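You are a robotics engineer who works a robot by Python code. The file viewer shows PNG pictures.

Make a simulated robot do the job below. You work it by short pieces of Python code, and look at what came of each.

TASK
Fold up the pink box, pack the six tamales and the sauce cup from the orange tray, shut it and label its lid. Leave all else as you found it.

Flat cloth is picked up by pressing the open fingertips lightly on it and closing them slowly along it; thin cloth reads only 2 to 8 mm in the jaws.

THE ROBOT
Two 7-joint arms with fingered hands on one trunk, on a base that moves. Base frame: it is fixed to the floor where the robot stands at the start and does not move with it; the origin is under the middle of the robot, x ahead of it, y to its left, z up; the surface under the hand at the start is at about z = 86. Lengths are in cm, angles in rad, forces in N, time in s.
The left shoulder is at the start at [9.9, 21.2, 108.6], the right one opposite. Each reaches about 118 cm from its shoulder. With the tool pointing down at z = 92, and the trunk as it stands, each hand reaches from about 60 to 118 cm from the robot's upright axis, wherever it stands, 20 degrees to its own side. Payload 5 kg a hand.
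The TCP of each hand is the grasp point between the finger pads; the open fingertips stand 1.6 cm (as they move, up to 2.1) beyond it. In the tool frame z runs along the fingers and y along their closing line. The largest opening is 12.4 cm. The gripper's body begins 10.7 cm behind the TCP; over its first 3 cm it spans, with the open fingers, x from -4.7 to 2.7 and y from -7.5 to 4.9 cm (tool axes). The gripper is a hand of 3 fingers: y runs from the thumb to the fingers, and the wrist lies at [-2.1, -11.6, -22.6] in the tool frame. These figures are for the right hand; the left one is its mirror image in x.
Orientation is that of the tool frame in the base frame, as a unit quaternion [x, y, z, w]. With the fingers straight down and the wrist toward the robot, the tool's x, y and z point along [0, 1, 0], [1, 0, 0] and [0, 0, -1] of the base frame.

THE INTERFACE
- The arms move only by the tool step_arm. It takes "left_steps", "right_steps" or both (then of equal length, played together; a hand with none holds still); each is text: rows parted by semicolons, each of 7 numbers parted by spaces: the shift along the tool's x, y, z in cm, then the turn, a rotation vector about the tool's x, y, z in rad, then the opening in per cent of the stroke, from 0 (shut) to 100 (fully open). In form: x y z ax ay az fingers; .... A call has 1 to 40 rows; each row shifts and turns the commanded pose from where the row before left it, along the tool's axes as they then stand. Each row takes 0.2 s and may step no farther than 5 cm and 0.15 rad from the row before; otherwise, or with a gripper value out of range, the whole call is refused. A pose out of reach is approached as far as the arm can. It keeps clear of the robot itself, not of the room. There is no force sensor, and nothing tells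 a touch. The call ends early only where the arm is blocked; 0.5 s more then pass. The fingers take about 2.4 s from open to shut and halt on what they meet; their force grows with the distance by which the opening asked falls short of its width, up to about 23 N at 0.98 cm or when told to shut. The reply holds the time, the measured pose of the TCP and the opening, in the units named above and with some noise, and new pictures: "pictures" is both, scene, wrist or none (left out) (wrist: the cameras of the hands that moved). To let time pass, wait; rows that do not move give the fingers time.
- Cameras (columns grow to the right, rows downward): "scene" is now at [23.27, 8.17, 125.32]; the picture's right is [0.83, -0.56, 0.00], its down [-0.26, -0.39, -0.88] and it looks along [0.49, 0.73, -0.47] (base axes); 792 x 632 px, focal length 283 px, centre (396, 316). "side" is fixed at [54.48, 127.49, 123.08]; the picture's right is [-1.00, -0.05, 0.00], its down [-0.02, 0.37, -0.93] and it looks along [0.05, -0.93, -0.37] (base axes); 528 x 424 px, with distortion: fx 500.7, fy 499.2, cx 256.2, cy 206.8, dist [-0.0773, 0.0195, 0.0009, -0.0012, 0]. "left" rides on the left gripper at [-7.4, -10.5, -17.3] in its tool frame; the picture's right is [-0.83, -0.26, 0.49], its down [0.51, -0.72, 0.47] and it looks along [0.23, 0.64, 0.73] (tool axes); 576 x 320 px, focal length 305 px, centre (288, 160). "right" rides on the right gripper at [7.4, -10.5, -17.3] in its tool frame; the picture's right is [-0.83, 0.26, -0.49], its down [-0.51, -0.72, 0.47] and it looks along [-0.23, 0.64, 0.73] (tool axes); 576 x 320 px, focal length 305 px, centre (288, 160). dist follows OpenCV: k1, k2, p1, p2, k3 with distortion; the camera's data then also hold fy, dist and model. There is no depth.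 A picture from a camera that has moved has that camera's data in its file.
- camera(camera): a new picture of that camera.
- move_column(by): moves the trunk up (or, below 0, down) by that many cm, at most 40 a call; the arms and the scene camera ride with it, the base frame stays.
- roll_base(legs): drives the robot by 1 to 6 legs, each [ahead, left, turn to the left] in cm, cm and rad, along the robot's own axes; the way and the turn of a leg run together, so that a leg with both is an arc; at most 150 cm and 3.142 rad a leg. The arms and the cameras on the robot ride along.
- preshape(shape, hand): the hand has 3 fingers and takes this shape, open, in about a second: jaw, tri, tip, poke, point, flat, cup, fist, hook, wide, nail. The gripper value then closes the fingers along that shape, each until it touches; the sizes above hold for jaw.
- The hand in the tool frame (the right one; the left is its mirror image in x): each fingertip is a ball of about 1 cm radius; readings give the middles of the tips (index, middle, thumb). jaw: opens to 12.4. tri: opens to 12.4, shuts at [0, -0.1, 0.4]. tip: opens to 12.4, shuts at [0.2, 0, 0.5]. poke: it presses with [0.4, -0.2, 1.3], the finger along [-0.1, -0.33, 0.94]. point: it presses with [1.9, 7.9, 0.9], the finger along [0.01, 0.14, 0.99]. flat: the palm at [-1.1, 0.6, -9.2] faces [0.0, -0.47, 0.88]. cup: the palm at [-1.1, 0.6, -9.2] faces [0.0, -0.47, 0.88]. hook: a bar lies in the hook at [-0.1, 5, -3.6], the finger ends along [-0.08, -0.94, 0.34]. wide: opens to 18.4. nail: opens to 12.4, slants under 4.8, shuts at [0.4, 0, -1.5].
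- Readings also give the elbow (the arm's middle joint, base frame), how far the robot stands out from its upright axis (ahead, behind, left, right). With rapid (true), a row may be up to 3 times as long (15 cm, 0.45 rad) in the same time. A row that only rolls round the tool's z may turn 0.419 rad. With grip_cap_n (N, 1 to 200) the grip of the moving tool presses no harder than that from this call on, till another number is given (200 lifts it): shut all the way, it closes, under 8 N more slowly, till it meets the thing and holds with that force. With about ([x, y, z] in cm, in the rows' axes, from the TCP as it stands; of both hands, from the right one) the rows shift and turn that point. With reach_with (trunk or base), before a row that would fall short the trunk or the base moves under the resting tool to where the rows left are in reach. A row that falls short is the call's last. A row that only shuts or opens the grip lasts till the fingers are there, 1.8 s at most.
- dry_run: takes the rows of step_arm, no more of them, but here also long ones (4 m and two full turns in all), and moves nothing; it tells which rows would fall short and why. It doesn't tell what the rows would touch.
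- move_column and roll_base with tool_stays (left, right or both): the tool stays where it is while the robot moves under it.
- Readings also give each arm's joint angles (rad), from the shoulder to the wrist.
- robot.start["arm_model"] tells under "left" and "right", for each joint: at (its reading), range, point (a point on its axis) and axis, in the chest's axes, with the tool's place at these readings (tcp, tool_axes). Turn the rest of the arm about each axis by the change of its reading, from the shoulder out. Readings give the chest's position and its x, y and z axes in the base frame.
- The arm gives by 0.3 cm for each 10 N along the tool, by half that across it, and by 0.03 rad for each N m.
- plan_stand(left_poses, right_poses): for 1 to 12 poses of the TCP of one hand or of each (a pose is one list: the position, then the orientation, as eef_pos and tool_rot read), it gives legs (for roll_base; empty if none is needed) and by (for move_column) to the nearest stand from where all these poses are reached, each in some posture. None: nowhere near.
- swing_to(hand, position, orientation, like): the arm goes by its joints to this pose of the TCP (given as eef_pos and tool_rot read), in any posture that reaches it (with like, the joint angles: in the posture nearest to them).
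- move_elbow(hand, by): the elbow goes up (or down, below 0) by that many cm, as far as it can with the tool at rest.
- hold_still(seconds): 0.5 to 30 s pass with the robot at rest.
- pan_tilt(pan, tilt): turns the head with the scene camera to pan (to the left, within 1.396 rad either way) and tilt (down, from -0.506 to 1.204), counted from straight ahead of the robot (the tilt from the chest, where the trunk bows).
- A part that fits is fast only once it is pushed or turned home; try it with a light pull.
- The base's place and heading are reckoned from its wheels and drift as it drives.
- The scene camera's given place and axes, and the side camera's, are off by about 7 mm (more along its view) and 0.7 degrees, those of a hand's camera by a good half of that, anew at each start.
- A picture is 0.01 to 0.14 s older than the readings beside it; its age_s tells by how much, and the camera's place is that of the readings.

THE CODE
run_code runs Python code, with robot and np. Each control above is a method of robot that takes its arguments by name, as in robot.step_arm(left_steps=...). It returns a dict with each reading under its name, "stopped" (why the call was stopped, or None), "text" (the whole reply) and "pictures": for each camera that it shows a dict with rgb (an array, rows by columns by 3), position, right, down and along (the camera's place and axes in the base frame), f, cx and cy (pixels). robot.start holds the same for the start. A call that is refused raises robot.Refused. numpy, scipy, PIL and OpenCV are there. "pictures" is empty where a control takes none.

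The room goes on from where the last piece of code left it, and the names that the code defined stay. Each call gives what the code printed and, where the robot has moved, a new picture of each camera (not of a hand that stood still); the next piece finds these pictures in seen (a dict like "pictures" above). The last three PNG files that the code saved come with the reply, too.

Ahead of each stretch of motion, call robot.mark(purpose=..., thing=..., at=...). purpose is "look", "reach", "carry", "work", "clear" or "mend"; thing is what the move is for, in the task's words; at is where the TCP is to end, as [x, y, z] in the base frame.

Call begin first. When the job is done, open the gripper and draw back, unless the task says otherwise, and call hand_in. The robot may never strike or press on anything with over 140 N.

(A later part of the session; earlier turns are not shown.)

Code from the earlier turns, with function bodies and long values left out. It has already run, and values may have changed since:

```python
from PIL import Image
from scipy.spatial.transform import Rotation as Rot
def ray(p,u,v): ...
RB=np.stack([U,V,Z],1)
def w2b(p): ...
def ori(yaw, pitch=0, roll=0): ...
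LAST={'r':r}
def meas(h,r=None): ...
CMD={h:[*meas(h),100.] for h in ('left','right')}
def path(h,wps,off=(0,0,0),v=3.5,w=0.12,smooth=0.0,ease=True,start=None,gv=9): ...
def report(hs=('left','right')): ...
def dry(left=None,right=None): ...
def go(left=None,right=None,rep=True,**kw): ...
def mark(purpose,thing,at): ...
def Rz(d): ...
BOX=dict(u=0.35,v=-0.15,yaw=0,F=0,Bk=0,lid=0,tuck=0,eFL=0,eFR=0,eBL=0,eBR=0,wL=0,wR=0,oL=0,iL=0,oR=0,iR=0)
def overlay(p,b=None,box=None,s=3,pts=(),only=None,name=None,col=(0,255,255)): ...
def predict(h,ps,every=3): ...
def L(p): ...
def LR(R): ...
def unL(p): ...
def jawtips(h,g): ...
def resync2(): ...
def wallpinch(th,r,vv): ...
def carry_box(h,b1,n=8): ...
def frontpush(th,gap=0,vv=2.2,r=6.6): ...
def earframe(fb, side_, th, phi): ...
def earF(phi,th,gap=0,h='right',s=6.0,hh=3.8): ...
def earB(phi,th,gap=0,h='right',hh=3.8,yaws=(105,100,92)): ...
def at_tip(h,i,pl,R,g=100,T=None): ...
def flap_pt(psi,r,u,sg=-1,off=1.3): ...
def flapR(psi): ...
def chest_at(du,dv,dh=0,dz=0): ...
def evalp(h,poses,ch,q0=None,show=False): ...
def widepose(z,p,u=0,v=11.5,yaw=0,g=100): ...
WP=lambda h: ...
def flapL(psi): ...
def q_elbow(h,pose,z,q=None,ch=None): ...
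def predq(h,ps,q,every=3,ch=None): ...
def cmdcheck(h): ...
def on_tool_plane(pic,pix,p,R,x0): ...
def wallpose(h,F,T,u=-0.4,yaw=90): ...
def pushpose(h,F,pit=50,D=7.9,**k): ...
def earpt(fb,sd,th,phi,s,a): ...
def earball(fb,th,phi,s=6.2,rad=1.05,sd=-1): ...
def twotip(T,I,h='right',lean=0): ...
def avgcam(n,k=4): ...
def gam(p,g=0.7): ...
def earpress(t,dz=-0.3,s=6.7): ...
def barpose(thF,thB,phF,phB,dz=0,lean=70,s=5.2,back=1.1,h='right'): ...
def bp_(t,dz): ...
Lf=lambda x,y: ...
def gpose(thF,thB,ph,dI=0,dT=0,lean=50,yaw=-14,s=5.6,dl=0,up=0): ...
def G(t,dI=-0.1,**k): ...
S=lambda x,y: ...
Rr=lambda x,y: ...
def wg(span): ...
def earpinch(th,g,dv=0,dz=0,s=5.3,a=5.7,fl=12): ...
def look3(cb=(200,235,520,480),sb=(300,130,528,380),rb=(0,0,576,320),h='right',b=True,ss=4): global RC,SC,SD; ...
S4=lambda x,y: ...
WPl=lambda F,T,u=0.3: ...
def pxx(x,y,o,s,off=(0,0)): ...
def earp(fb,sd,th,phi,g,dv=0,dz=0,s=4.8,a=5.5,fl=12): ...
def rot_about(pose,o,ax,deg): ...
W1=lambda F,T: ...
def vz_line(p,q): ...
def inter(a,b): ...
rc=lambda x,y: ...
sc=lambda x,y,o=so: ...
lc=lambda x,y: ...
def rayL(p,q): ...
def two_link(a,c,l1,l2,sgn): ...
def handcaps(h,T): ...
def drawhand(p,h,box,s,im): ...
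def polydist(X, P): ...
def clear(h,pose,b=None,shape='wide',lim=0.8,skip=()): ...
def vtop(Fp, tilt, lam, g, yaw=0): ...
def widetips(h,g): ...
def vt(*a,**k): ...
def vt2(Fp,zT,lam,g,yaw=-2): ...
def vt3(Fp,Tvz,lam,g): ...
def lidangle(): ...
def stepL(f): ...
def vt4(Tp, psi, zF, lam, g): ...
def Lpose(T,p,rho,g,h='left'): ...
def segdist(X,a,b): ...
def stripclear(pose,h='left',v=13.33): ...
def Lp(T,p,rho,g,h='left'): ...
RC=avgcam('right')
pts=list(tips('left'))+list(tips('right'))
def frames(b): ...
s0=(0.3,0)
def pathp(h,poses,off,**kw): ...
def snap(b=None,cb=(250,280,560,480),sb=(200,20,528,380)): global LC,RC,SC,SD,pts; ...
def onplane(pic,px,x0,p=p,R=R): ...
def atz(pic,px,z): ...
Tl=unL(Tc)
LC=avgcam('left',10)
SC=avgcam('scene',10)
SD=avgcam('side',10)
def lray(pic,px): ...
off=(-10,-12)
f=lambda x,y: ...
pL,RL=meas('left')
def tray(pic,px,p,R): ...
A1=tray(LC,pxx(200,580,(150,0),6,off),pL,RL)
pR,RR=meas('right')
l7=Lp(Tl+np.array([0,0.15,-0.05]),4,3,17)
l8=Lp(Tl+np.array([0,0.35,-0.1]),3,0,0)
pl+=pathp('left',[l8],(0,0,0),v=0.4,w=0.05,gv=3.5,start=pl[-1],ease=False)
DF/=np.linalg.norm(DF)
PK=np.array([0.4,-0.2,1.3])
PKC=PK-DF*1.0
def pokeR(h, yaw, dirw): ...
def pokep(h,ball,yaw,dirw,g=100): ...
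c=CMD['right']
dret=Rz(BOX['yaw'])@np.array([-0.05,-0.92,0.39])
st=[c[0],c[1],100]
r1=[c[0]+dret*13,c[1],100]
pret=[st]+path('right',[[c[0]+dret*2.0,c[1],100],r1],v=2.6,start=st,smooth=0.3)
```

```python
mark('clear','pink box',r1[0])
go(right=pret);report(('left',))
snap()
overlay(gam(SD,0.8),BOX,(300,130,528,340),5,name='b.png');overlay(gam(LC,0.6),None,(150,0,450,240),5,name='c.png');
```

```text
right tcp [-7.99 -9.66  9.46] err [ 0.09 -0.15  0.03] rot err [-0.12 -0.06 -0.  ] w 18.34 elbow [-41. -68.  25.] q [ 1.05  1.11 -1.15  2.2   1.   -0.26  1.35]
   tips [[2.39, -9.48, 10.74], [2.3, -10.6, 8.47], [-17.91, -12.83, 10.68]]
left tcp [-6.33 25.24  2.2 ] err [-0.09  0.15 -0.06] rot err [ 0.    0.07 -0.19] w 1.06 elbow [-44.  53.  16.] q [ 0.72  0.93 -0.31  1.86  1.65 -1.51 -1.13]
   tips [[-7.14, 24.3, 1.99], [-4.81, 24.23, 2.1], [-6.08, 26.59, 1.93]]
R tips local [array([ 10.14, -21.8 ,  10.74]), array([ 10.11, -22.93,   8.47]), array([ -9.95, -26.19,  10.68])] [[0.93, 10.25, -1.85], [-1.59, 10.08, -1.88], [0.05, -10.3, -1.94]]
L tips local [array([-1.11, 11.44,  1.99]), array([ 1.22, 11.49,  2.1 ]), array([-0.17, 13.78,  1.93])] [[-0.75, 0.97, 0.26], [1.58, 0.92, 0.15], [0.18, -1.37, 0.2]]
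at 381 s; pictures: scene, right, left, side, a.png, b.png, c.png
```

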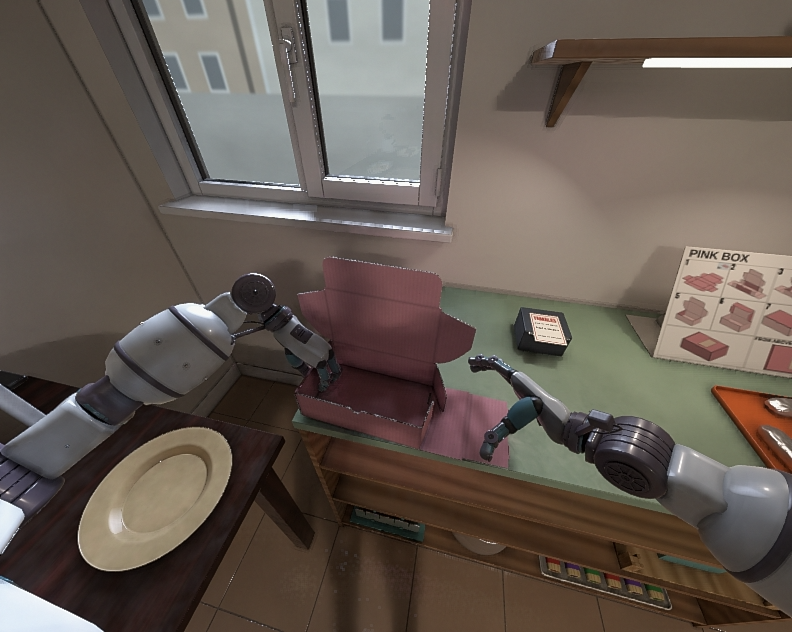

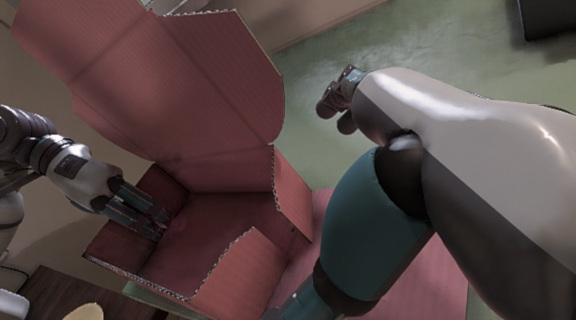

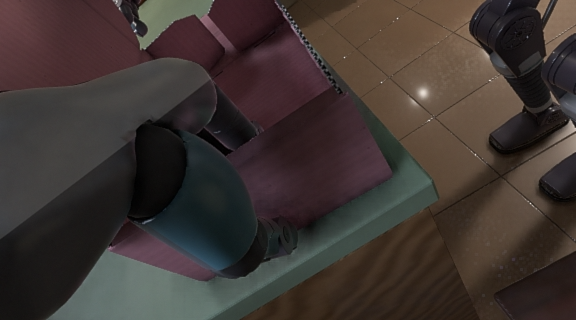

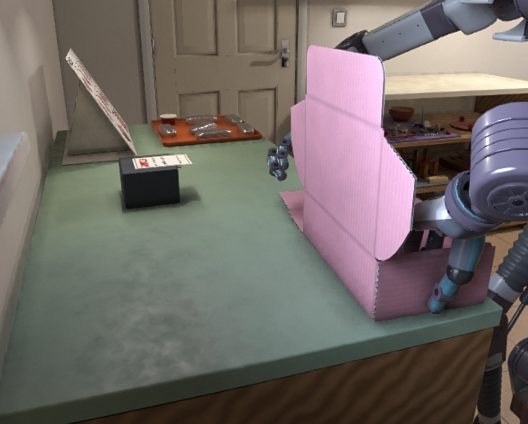

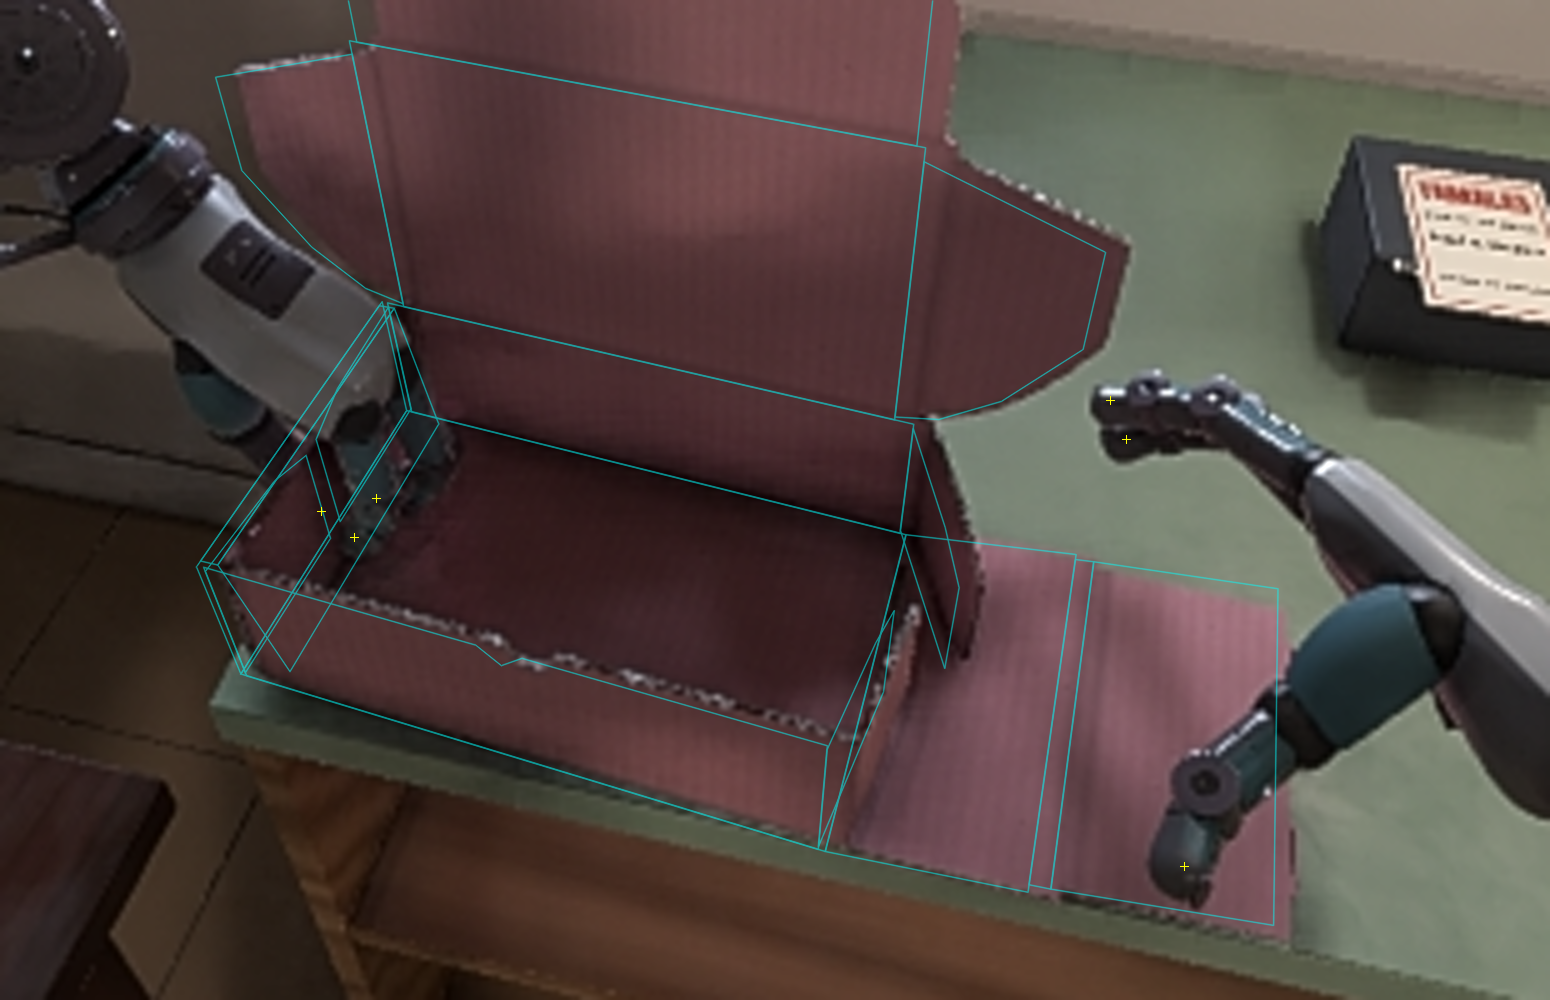

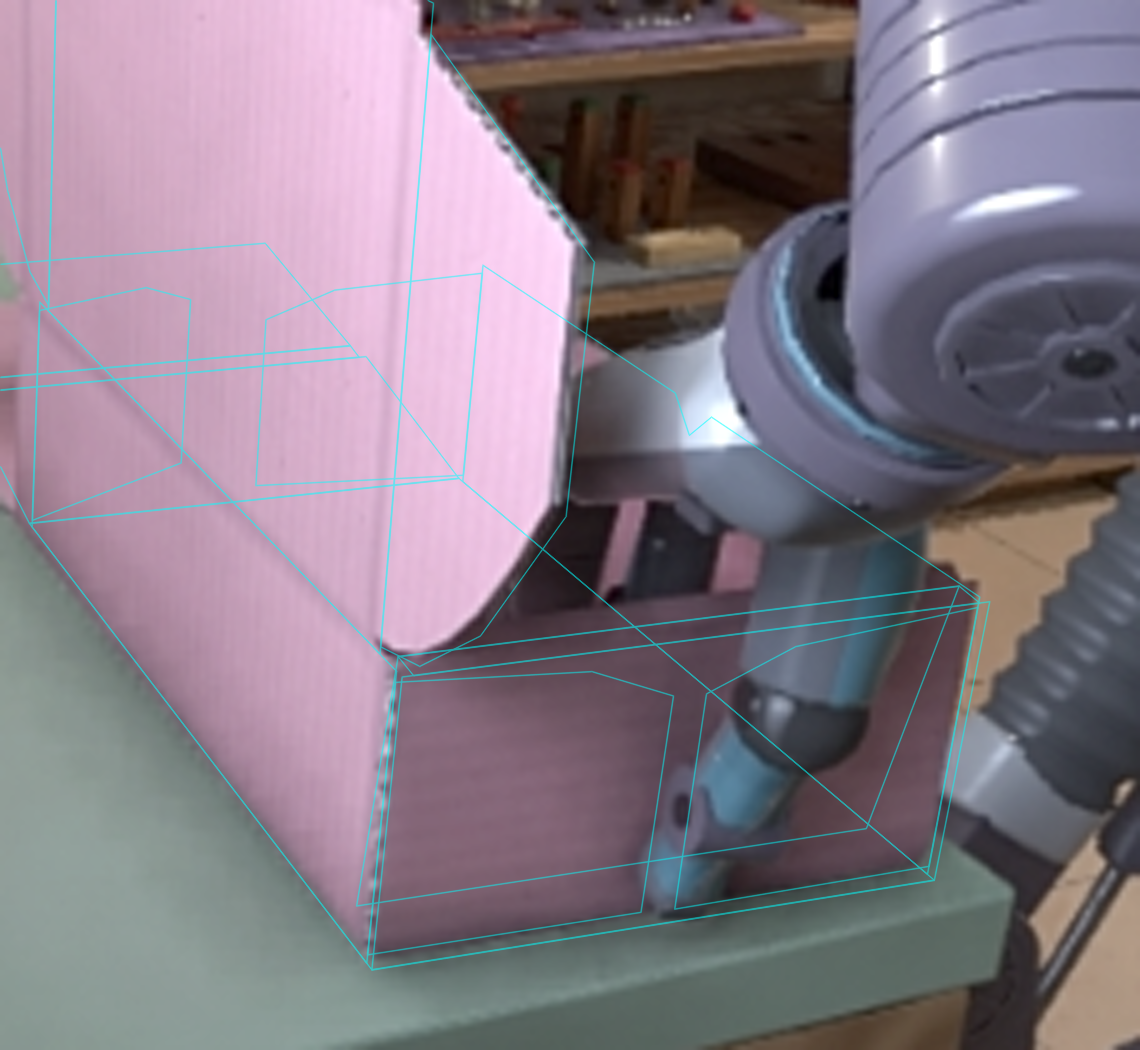

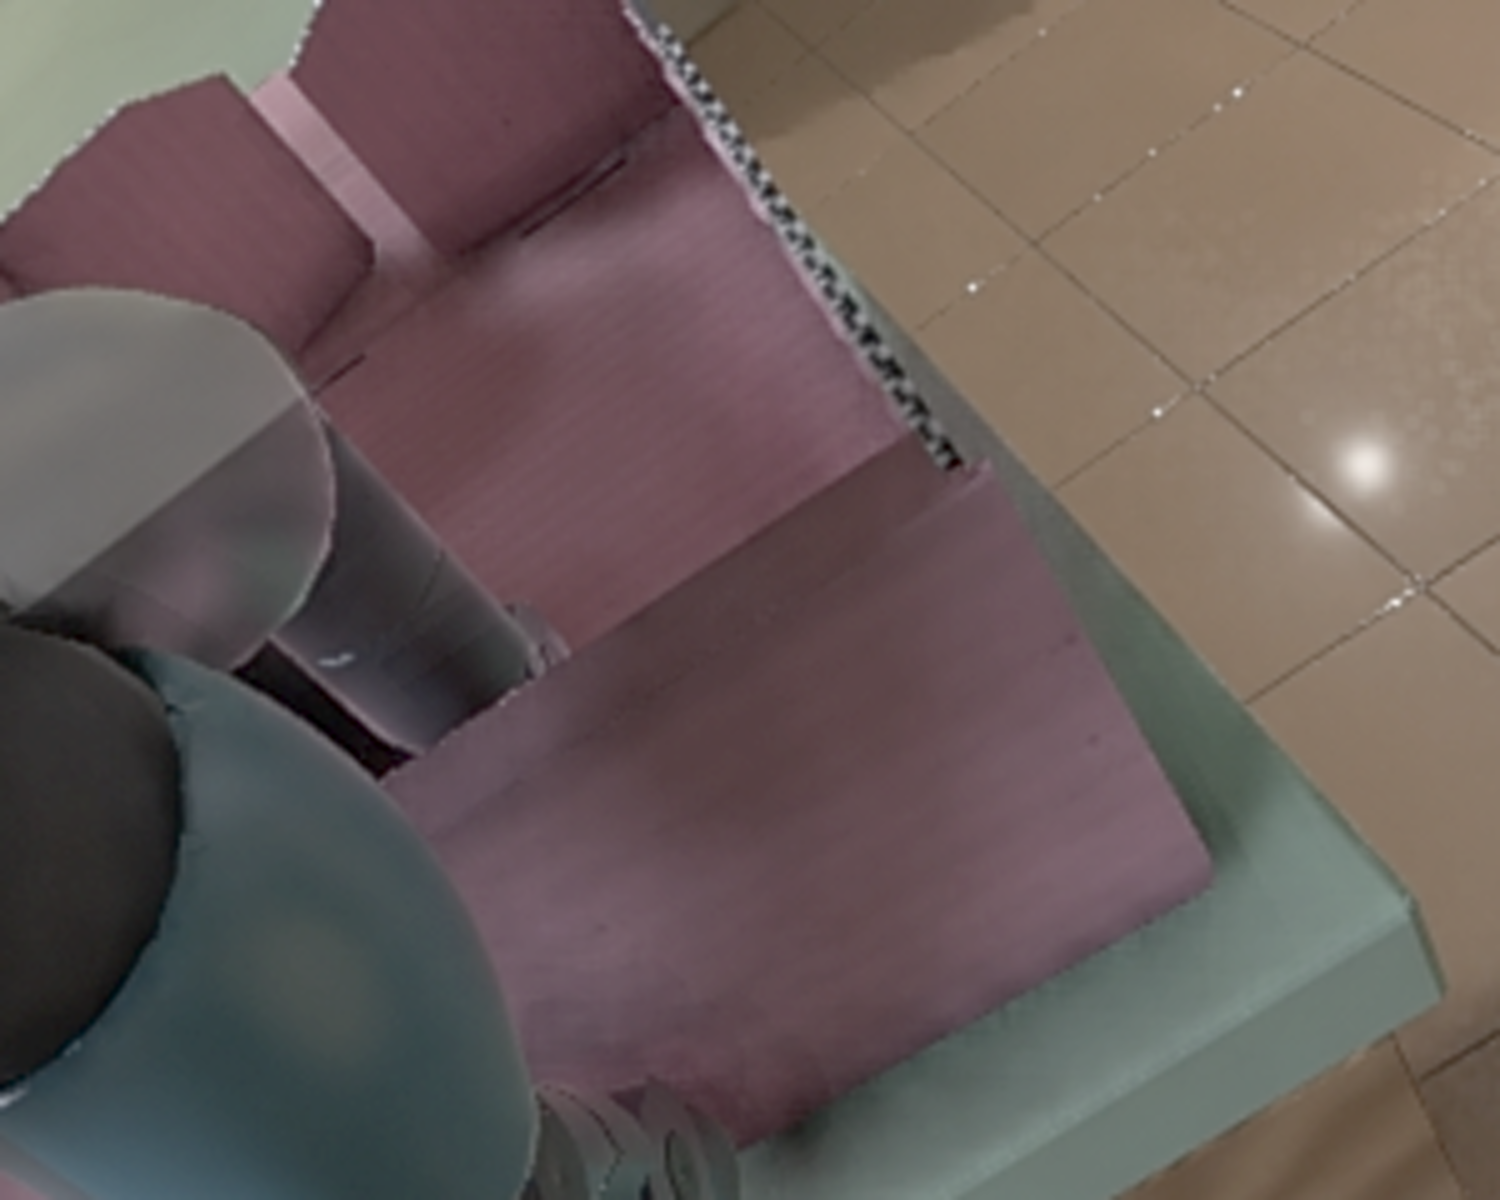

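```python
BOX.update(v=12.2,iL=180,oR=8,F=91,Bk=90)
hov=pokep('right',(-5.9,12.5,11.0),78,(0.22,0.0,-1))
mark('reach','top of the inner wall of the pink box',hov[0])
r=robot.preshape(shape='poke',hand='right');LAST['r']=r;CMD['right'][2]=100
print(r['right_fingertips'],r['right_gripper_width'])
c=CMD['right']
mid=[L((-7,-8,16.5)),Rot.from_matrix([c[1],hov[1]]).mean().as_matrix(),100]
pre=pokep('right',(-6.5,9.5,13.5),78,(0.22,0.0,-1))
pp=path('right',[mid,pre,hov],v=3.6,w=0.12,smooth=1.5)
dry(right=pp)
go(right=pp)
snap()
overlay(gam(RC,0.6),BOX,(100,40,420,280),4,pts,name='a.png');overlay(gam(SD,0.8),None,(380,130,528,340),5,pts,name='b.png');overlay(gam(LC,0.6),None,(150,0,450,240),5,pts,name='c.png');
```

```text
[[0.22, 1.03, 0.67], [-1.26, -0.43, -5.13], [1.38, 0.12, -4.47]] 0.0
right 17 every row is in reach
right fingertips at the last pose, as now bent (base frame): [[30.1, 68.6, 97.0], [31.4, 65.2, 102.0], [28.7, 65.6, 101.2]]
right tcp [-11.52  24.36  11.07] err [-0.03 -0.26 -0.27] rot err [ 0.03  0.28 -0.12] w 0.0 elbow [-14. -38.  25.] q [ 1.59  0.32 -1.54  2.04  0.63 -0.76  0.56]
   tips [[-11.75, 24.83, 10.76], [-11.42, 21.77, 16.27], [-13.41, 22.59, 15.47]]
R tips local [array([-5.78, 12.35, 10.76]), array([-5.28,  9.31, 16.27]), array([-7.32, 10.03, 15.47])] [[0.38, 0.26, 0.4], [-1.32, -0.41, -5.65], [0.89, -0.36, -5.02]]
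L tips local [array([-1.17, 12.04,  1.96]), array([ 1.16, 12.01,  2.13]), array([-0.15, 14.43,  1.88])] [[-0.78, 0.99, 0.31], [1.55, 1.02, 0.14], [0.23, -1.41, 0.27]]
at 387 s; pictures: scene, right, side, a.png, b.png, c.png
```

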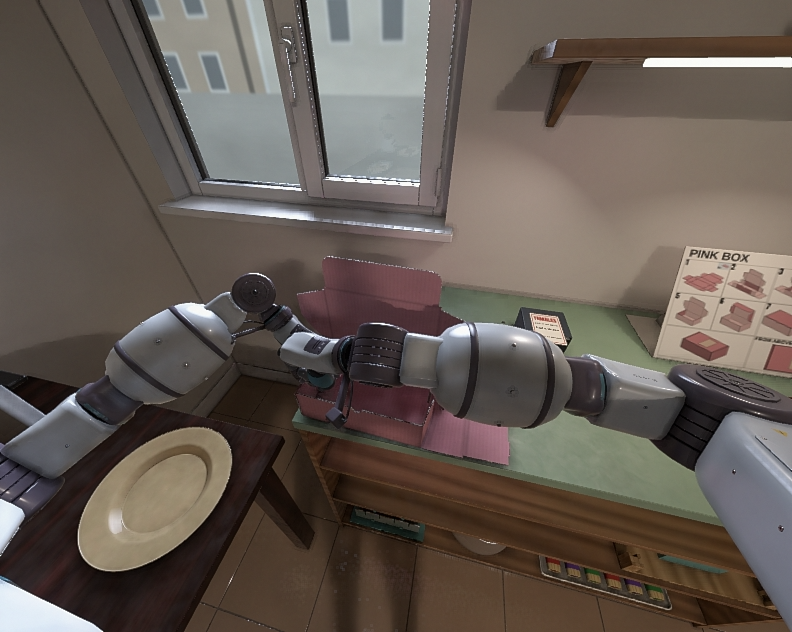

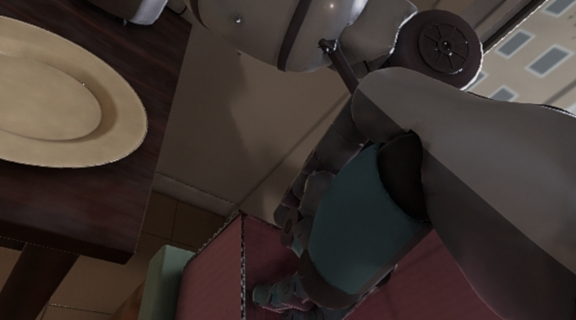

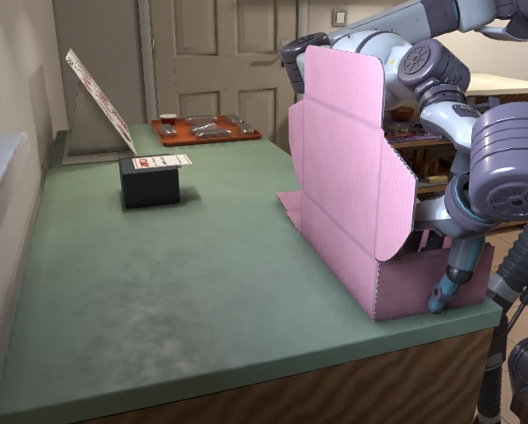

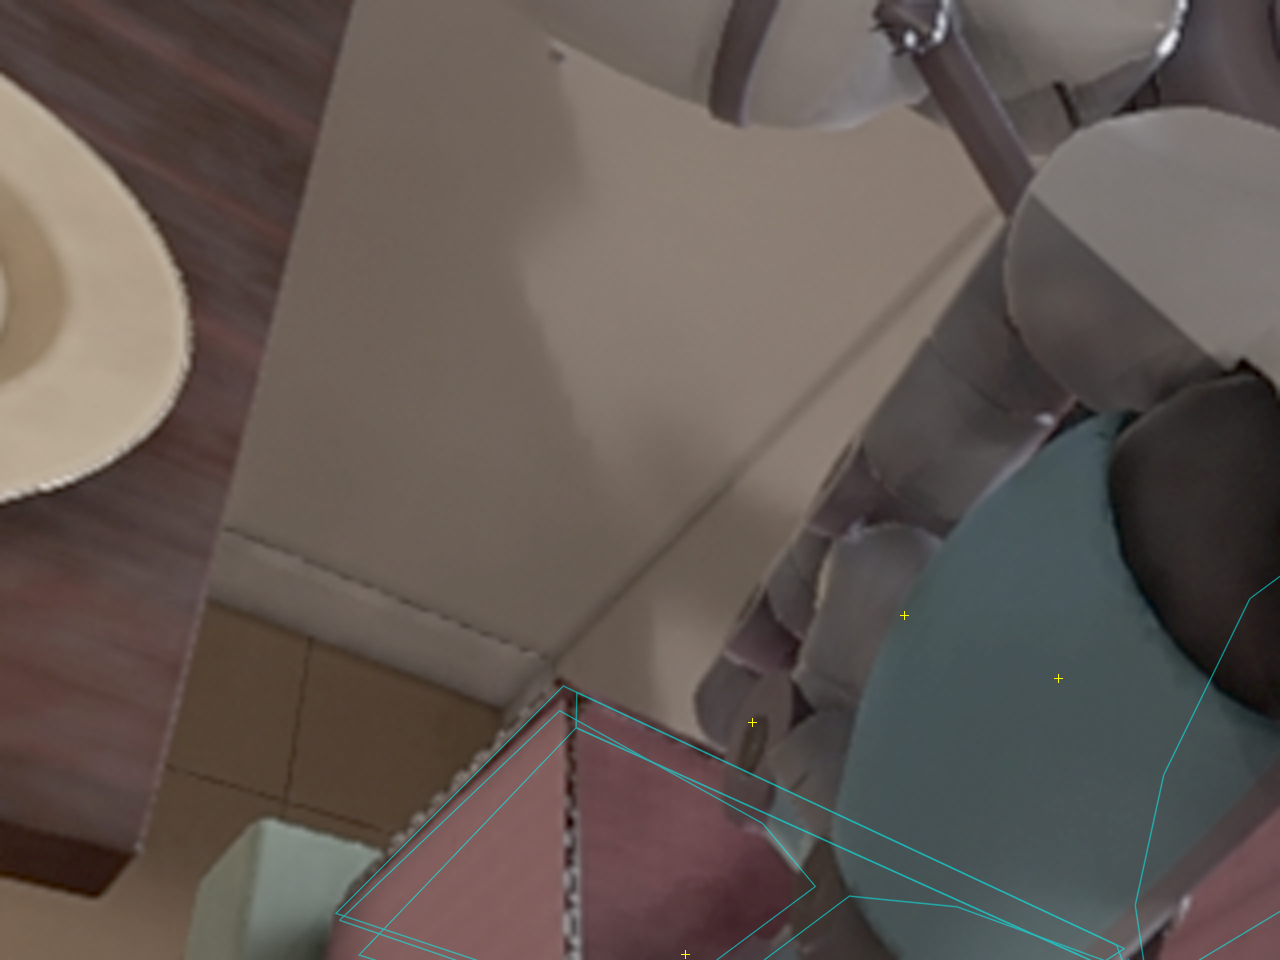

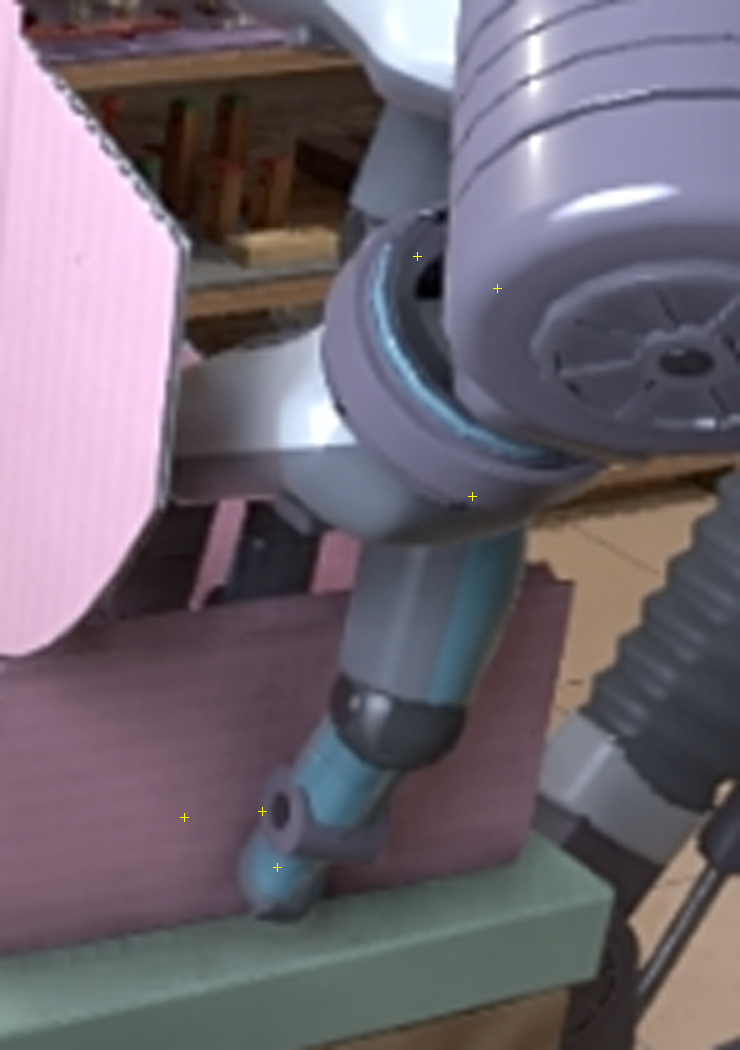

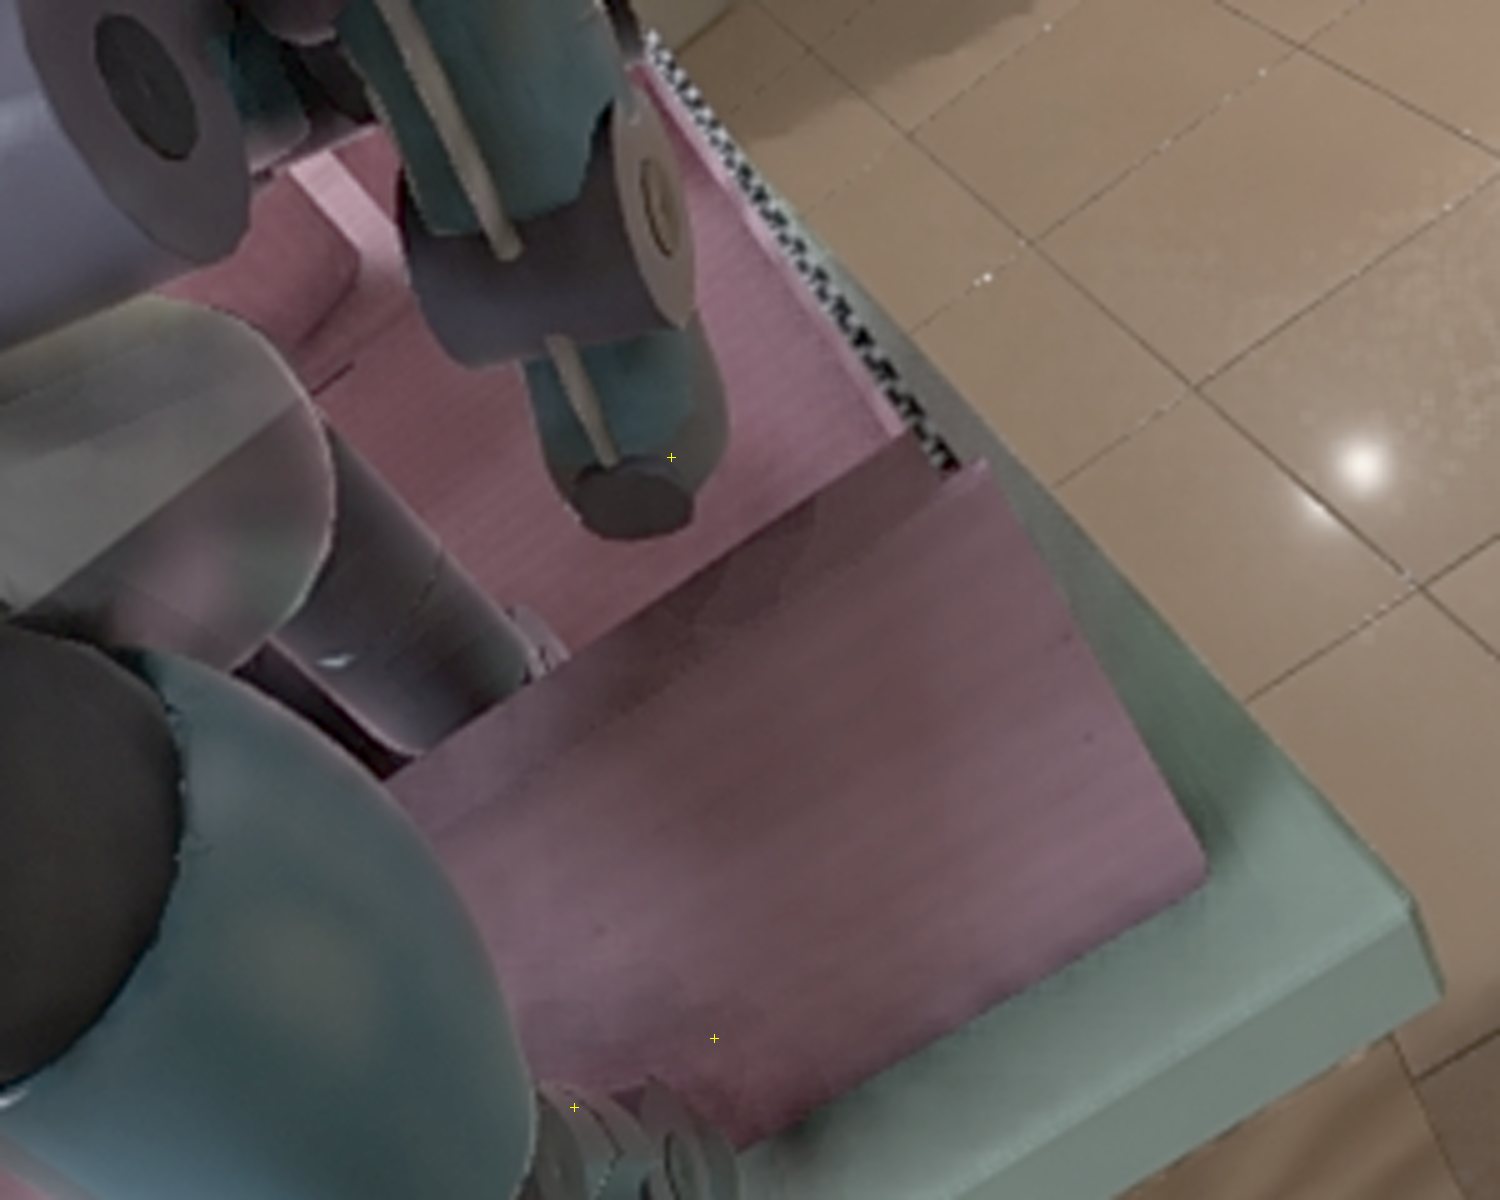

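```python
def vz_line(pic,px):
    o_,d=lray(pic,px);n=np.array([d[2],-d[1]]);n/=np.linalg.norm(n);return n,n@o_[1:]
def vz_pt(obs):
    A=[vz_line(*o) for o in obs];return np.linalg.solve(np.array([a[0] for a in A]),np.array([a[1] for a in A]))
fl=lambda x,y:pxx(x,y,(150,0),5,(-8,-6));fr=lambda x,y:pxx(x,y,(100,40),4,(-1.5,-4))
ball=vz_pt([(LC,fl(630,428)),(RC,fr(745,706))]);edge=vz_pt([(LC,fl(735,545)),(RC,fr(700,740))])
print(ball,edge,ball-edge,unL(w2b(RC['position'])),unL(w2b(LC['position'])))
```

```text
[12.34 10.76] [12.78  9.23] [-0.44  1.53] [-17.33  -1.88  22.28] [-7.56 24.3  19.  ]
at 387 s; pictures: none, as the robot has not moved
```

```python
c=CMD['right'];Q=Rz(BOX['yaw'])
LC0=avgcam('left',6)
w1=[c[0]+Q@np.array([0,0.1,-0.75]),c[1],100];w2=[c[0]+Q@np.array([0.1,0.25,-2.1]),c[1],100]
mark('work','top of the inner wall of the pink box',w2[0])
pp=path('right',[w1,w2],v=0.45)
go(right=pp+[pp[-1]]);report(('left',))
snap()
Image.fromarray(np.hstack([overlay(gam(X,0.55),None,(240,60,370,190),6) for X in (LC0,LC)])).save('c.png')
overlay(gam(RC,0.6),None,(150,120,420,320),5,name='a.png');overlay(gam(SD,0.8),None,(340,190,528,340),7,name='b.png');
```

```text
right tcp [-11.46  24.66   9.9 ] err [-0.09 -0.2   0.66] rot err [0.59 0.08 0.03] w 0.0 elbow [-14. -38.  24.] q [ 1.56  0.32 -1.54  2.03  0.61 -0.74  0.55]
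   tips [[-11.7, 25.13, 9.59], [-11.37, 22.01, 15.08], [-13.36, 22.84, 14.28]]
left tcp [-6.36 25.24  2.19] err [-0.11  0.15 -0.07] rot err [ 0.    0.07 -0.19] w 0.92 elbow [-44.  53.  16.] q [ 0.72  0.93 -0.31  1.86  1.65 -1.52 -1.13]
   tips [[-7.19, 24.28, 1.93], [-4.9, 24.27, 2.04], [-6.05, 26.62, 1.85]]
R tips local [array([-5.74, 12.65,  9.59]), array([-5.25,  9.56, 15.08]), array([-7.28, 10.28, 14.28])] [[0.38, 0.26, 0.4], [-1.32, -0.41, -5.65], [0.89, -0.36, -5.02]]
L tips local [array([-1.19, 12.03,  1.93]), array([ 1.1 , 12.14,  2.04]), array([-0.18, 14.43,  1.85])] [[-0.78, 0.99, 0.31], [1.51, 0.88, 0.19], [0.23, -1.41, 0.27]]
at 389 s; pictures: scene, right, side, c.png, a.png, b.png
```

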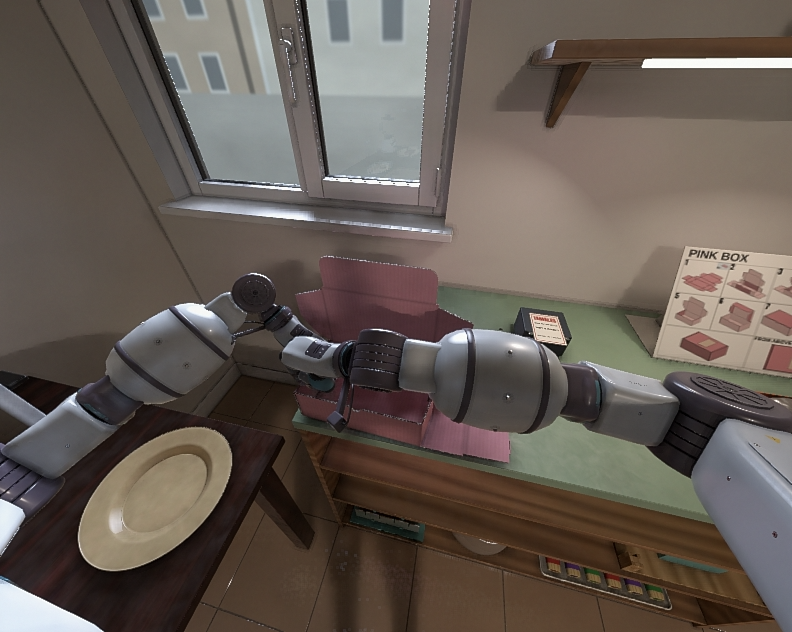

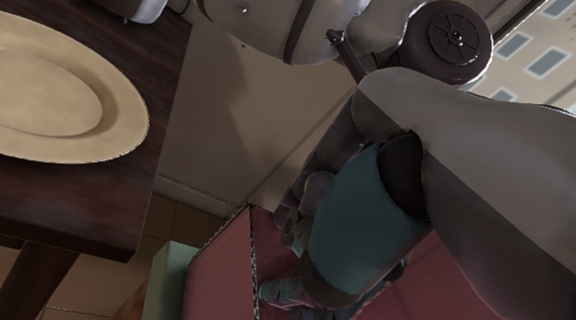

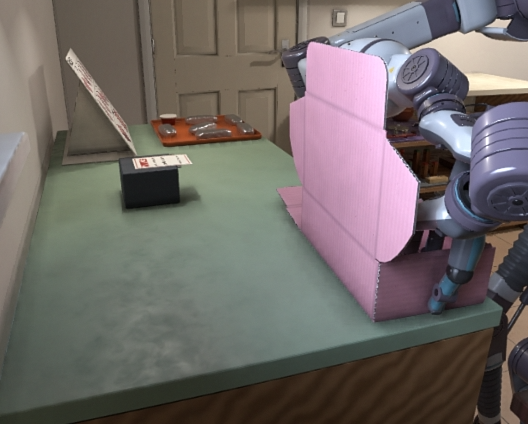

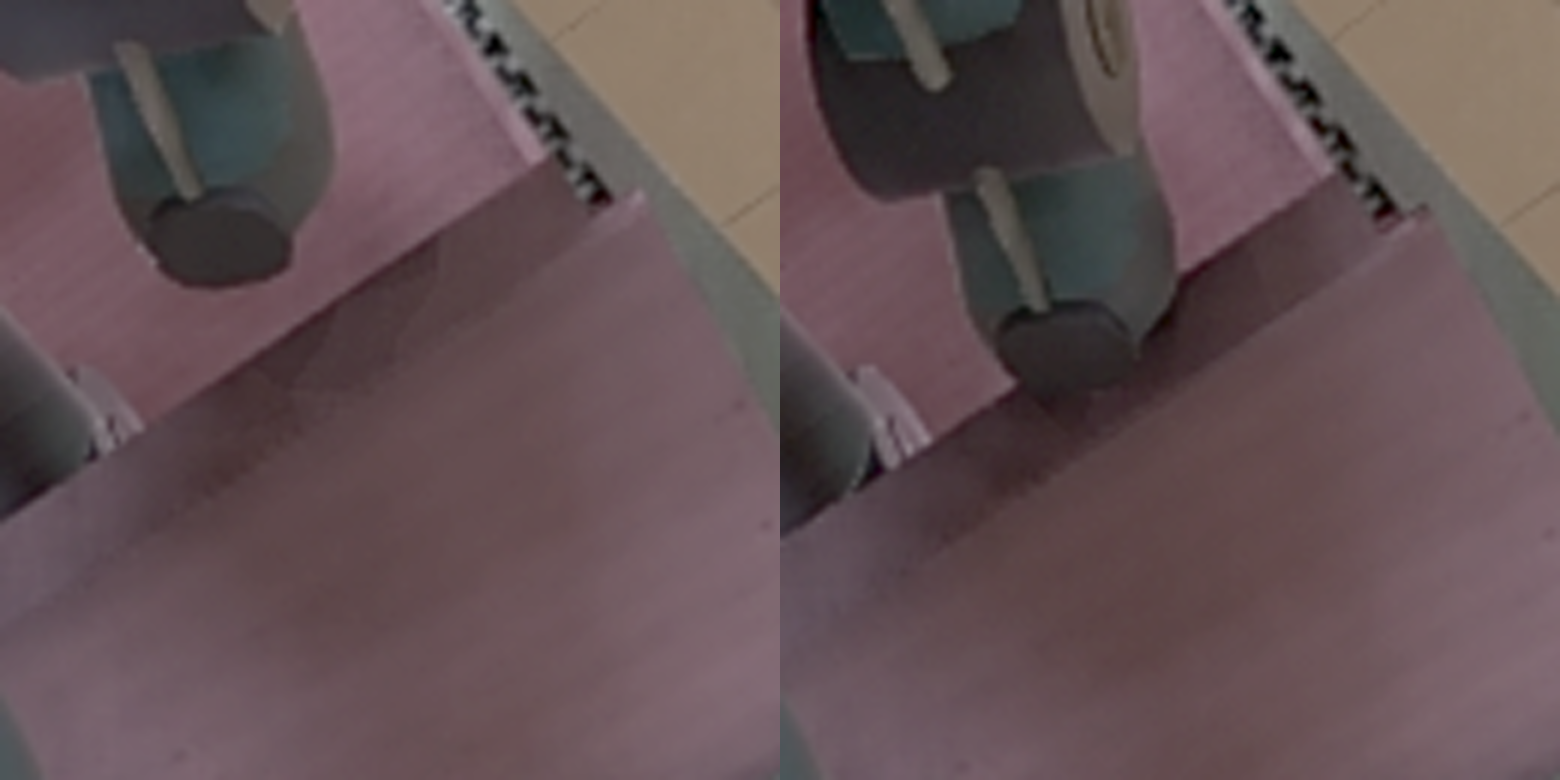

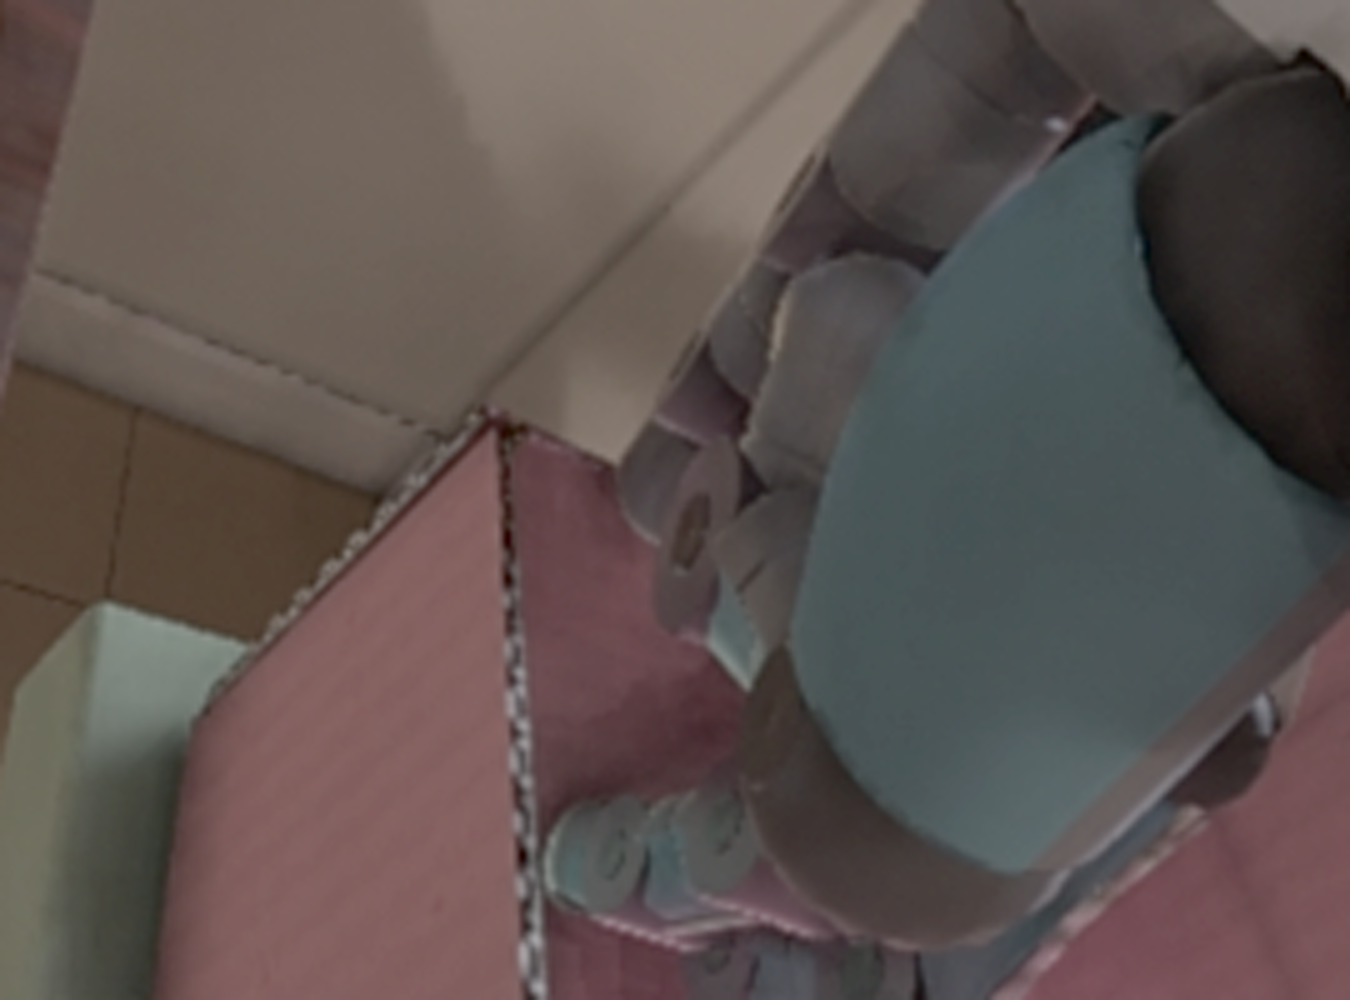

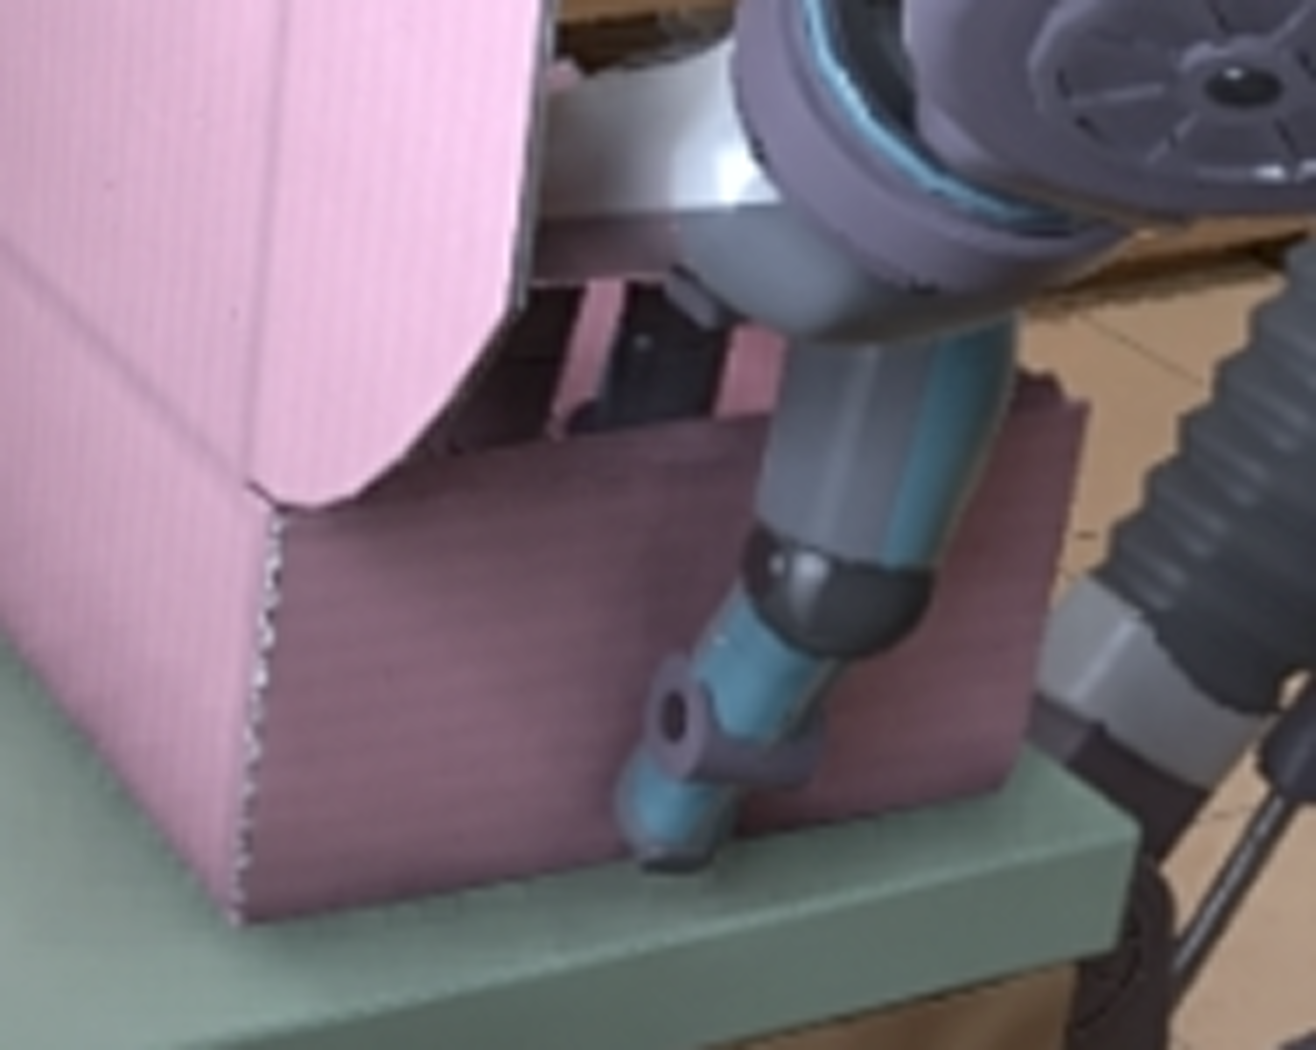

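```python
c=CMD['right'];LC1=avgcam('left',6)
w2=[c[0]+Q@np.array([0.08,-0.1,-0.8]),c[1],100]
mark('work','top of the inner wall of the pink box',w2[0])
pp=path('right',[w2],v=0.3)
go(right=pp+[pp[-1]]);report(('left',))
snap()
Image.fromarray(np.hstack([overlay(gam(X,0.55),None,(270,70,360,190),6) for X in (LC0,LC1,LC)])).save('c.png')
overlay(gam(RC,0.6),None,(150,120,420,320),5,name='a.png');overlay(gam(SD,0.8),None,(340,190,528,340),7,name='b.png');
```

```text
right tcp [-11.43  24.76   9.91] err [-0.13 -0.01  1.47] rot err [ 0.99 -0.15  0.03] w 0.0 elbow [-14. -39.  24.] q [ 1.55  0.32 -1.54  2.03  0.59 -0.73  0.55]
   tips [[-11.7, 25.26, 9.53], [-11.36, 22.07, 15.07], [-13.35, 22.9, 14.27]]
left tcp [-6.37 25.27  2.17] err [-0.12  0.17 -0.09] rot err [ 0.25  0.14 -0.19] w 0.91 elbow [-44.  53.  16.] q [ 0.72  0.93 -0.31  1.86  1.64 -1.52 -1.13]
   tips [[-7.2, 24.31, 1.91], [-4.91, 24.3, 2.02], [-6.06, 26.65, 1.83]]
R tips local [array([-5.74, 12.78,  9.53]), array([-5.24,  9.61, 15.07]), array([-7.27, 10.34, 14.27])] [[0.43, 0.25, 0.47], [-1.32, -0.41, -5.65], [0.89, -0.36, -5.02]]
L tips local [array([-1.21, 12.06,  1.91]), array([ 1.08, 12.17,  2.02]), array([-0.19, 14.46,  1.83])] [[-0.78, 0.99, 0.31], [1.51, 0.88, 0.19], [0.23, -1.41, 0.27]]
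at 390 s; pictures: scene, side, c.png, a.png, b.png
```

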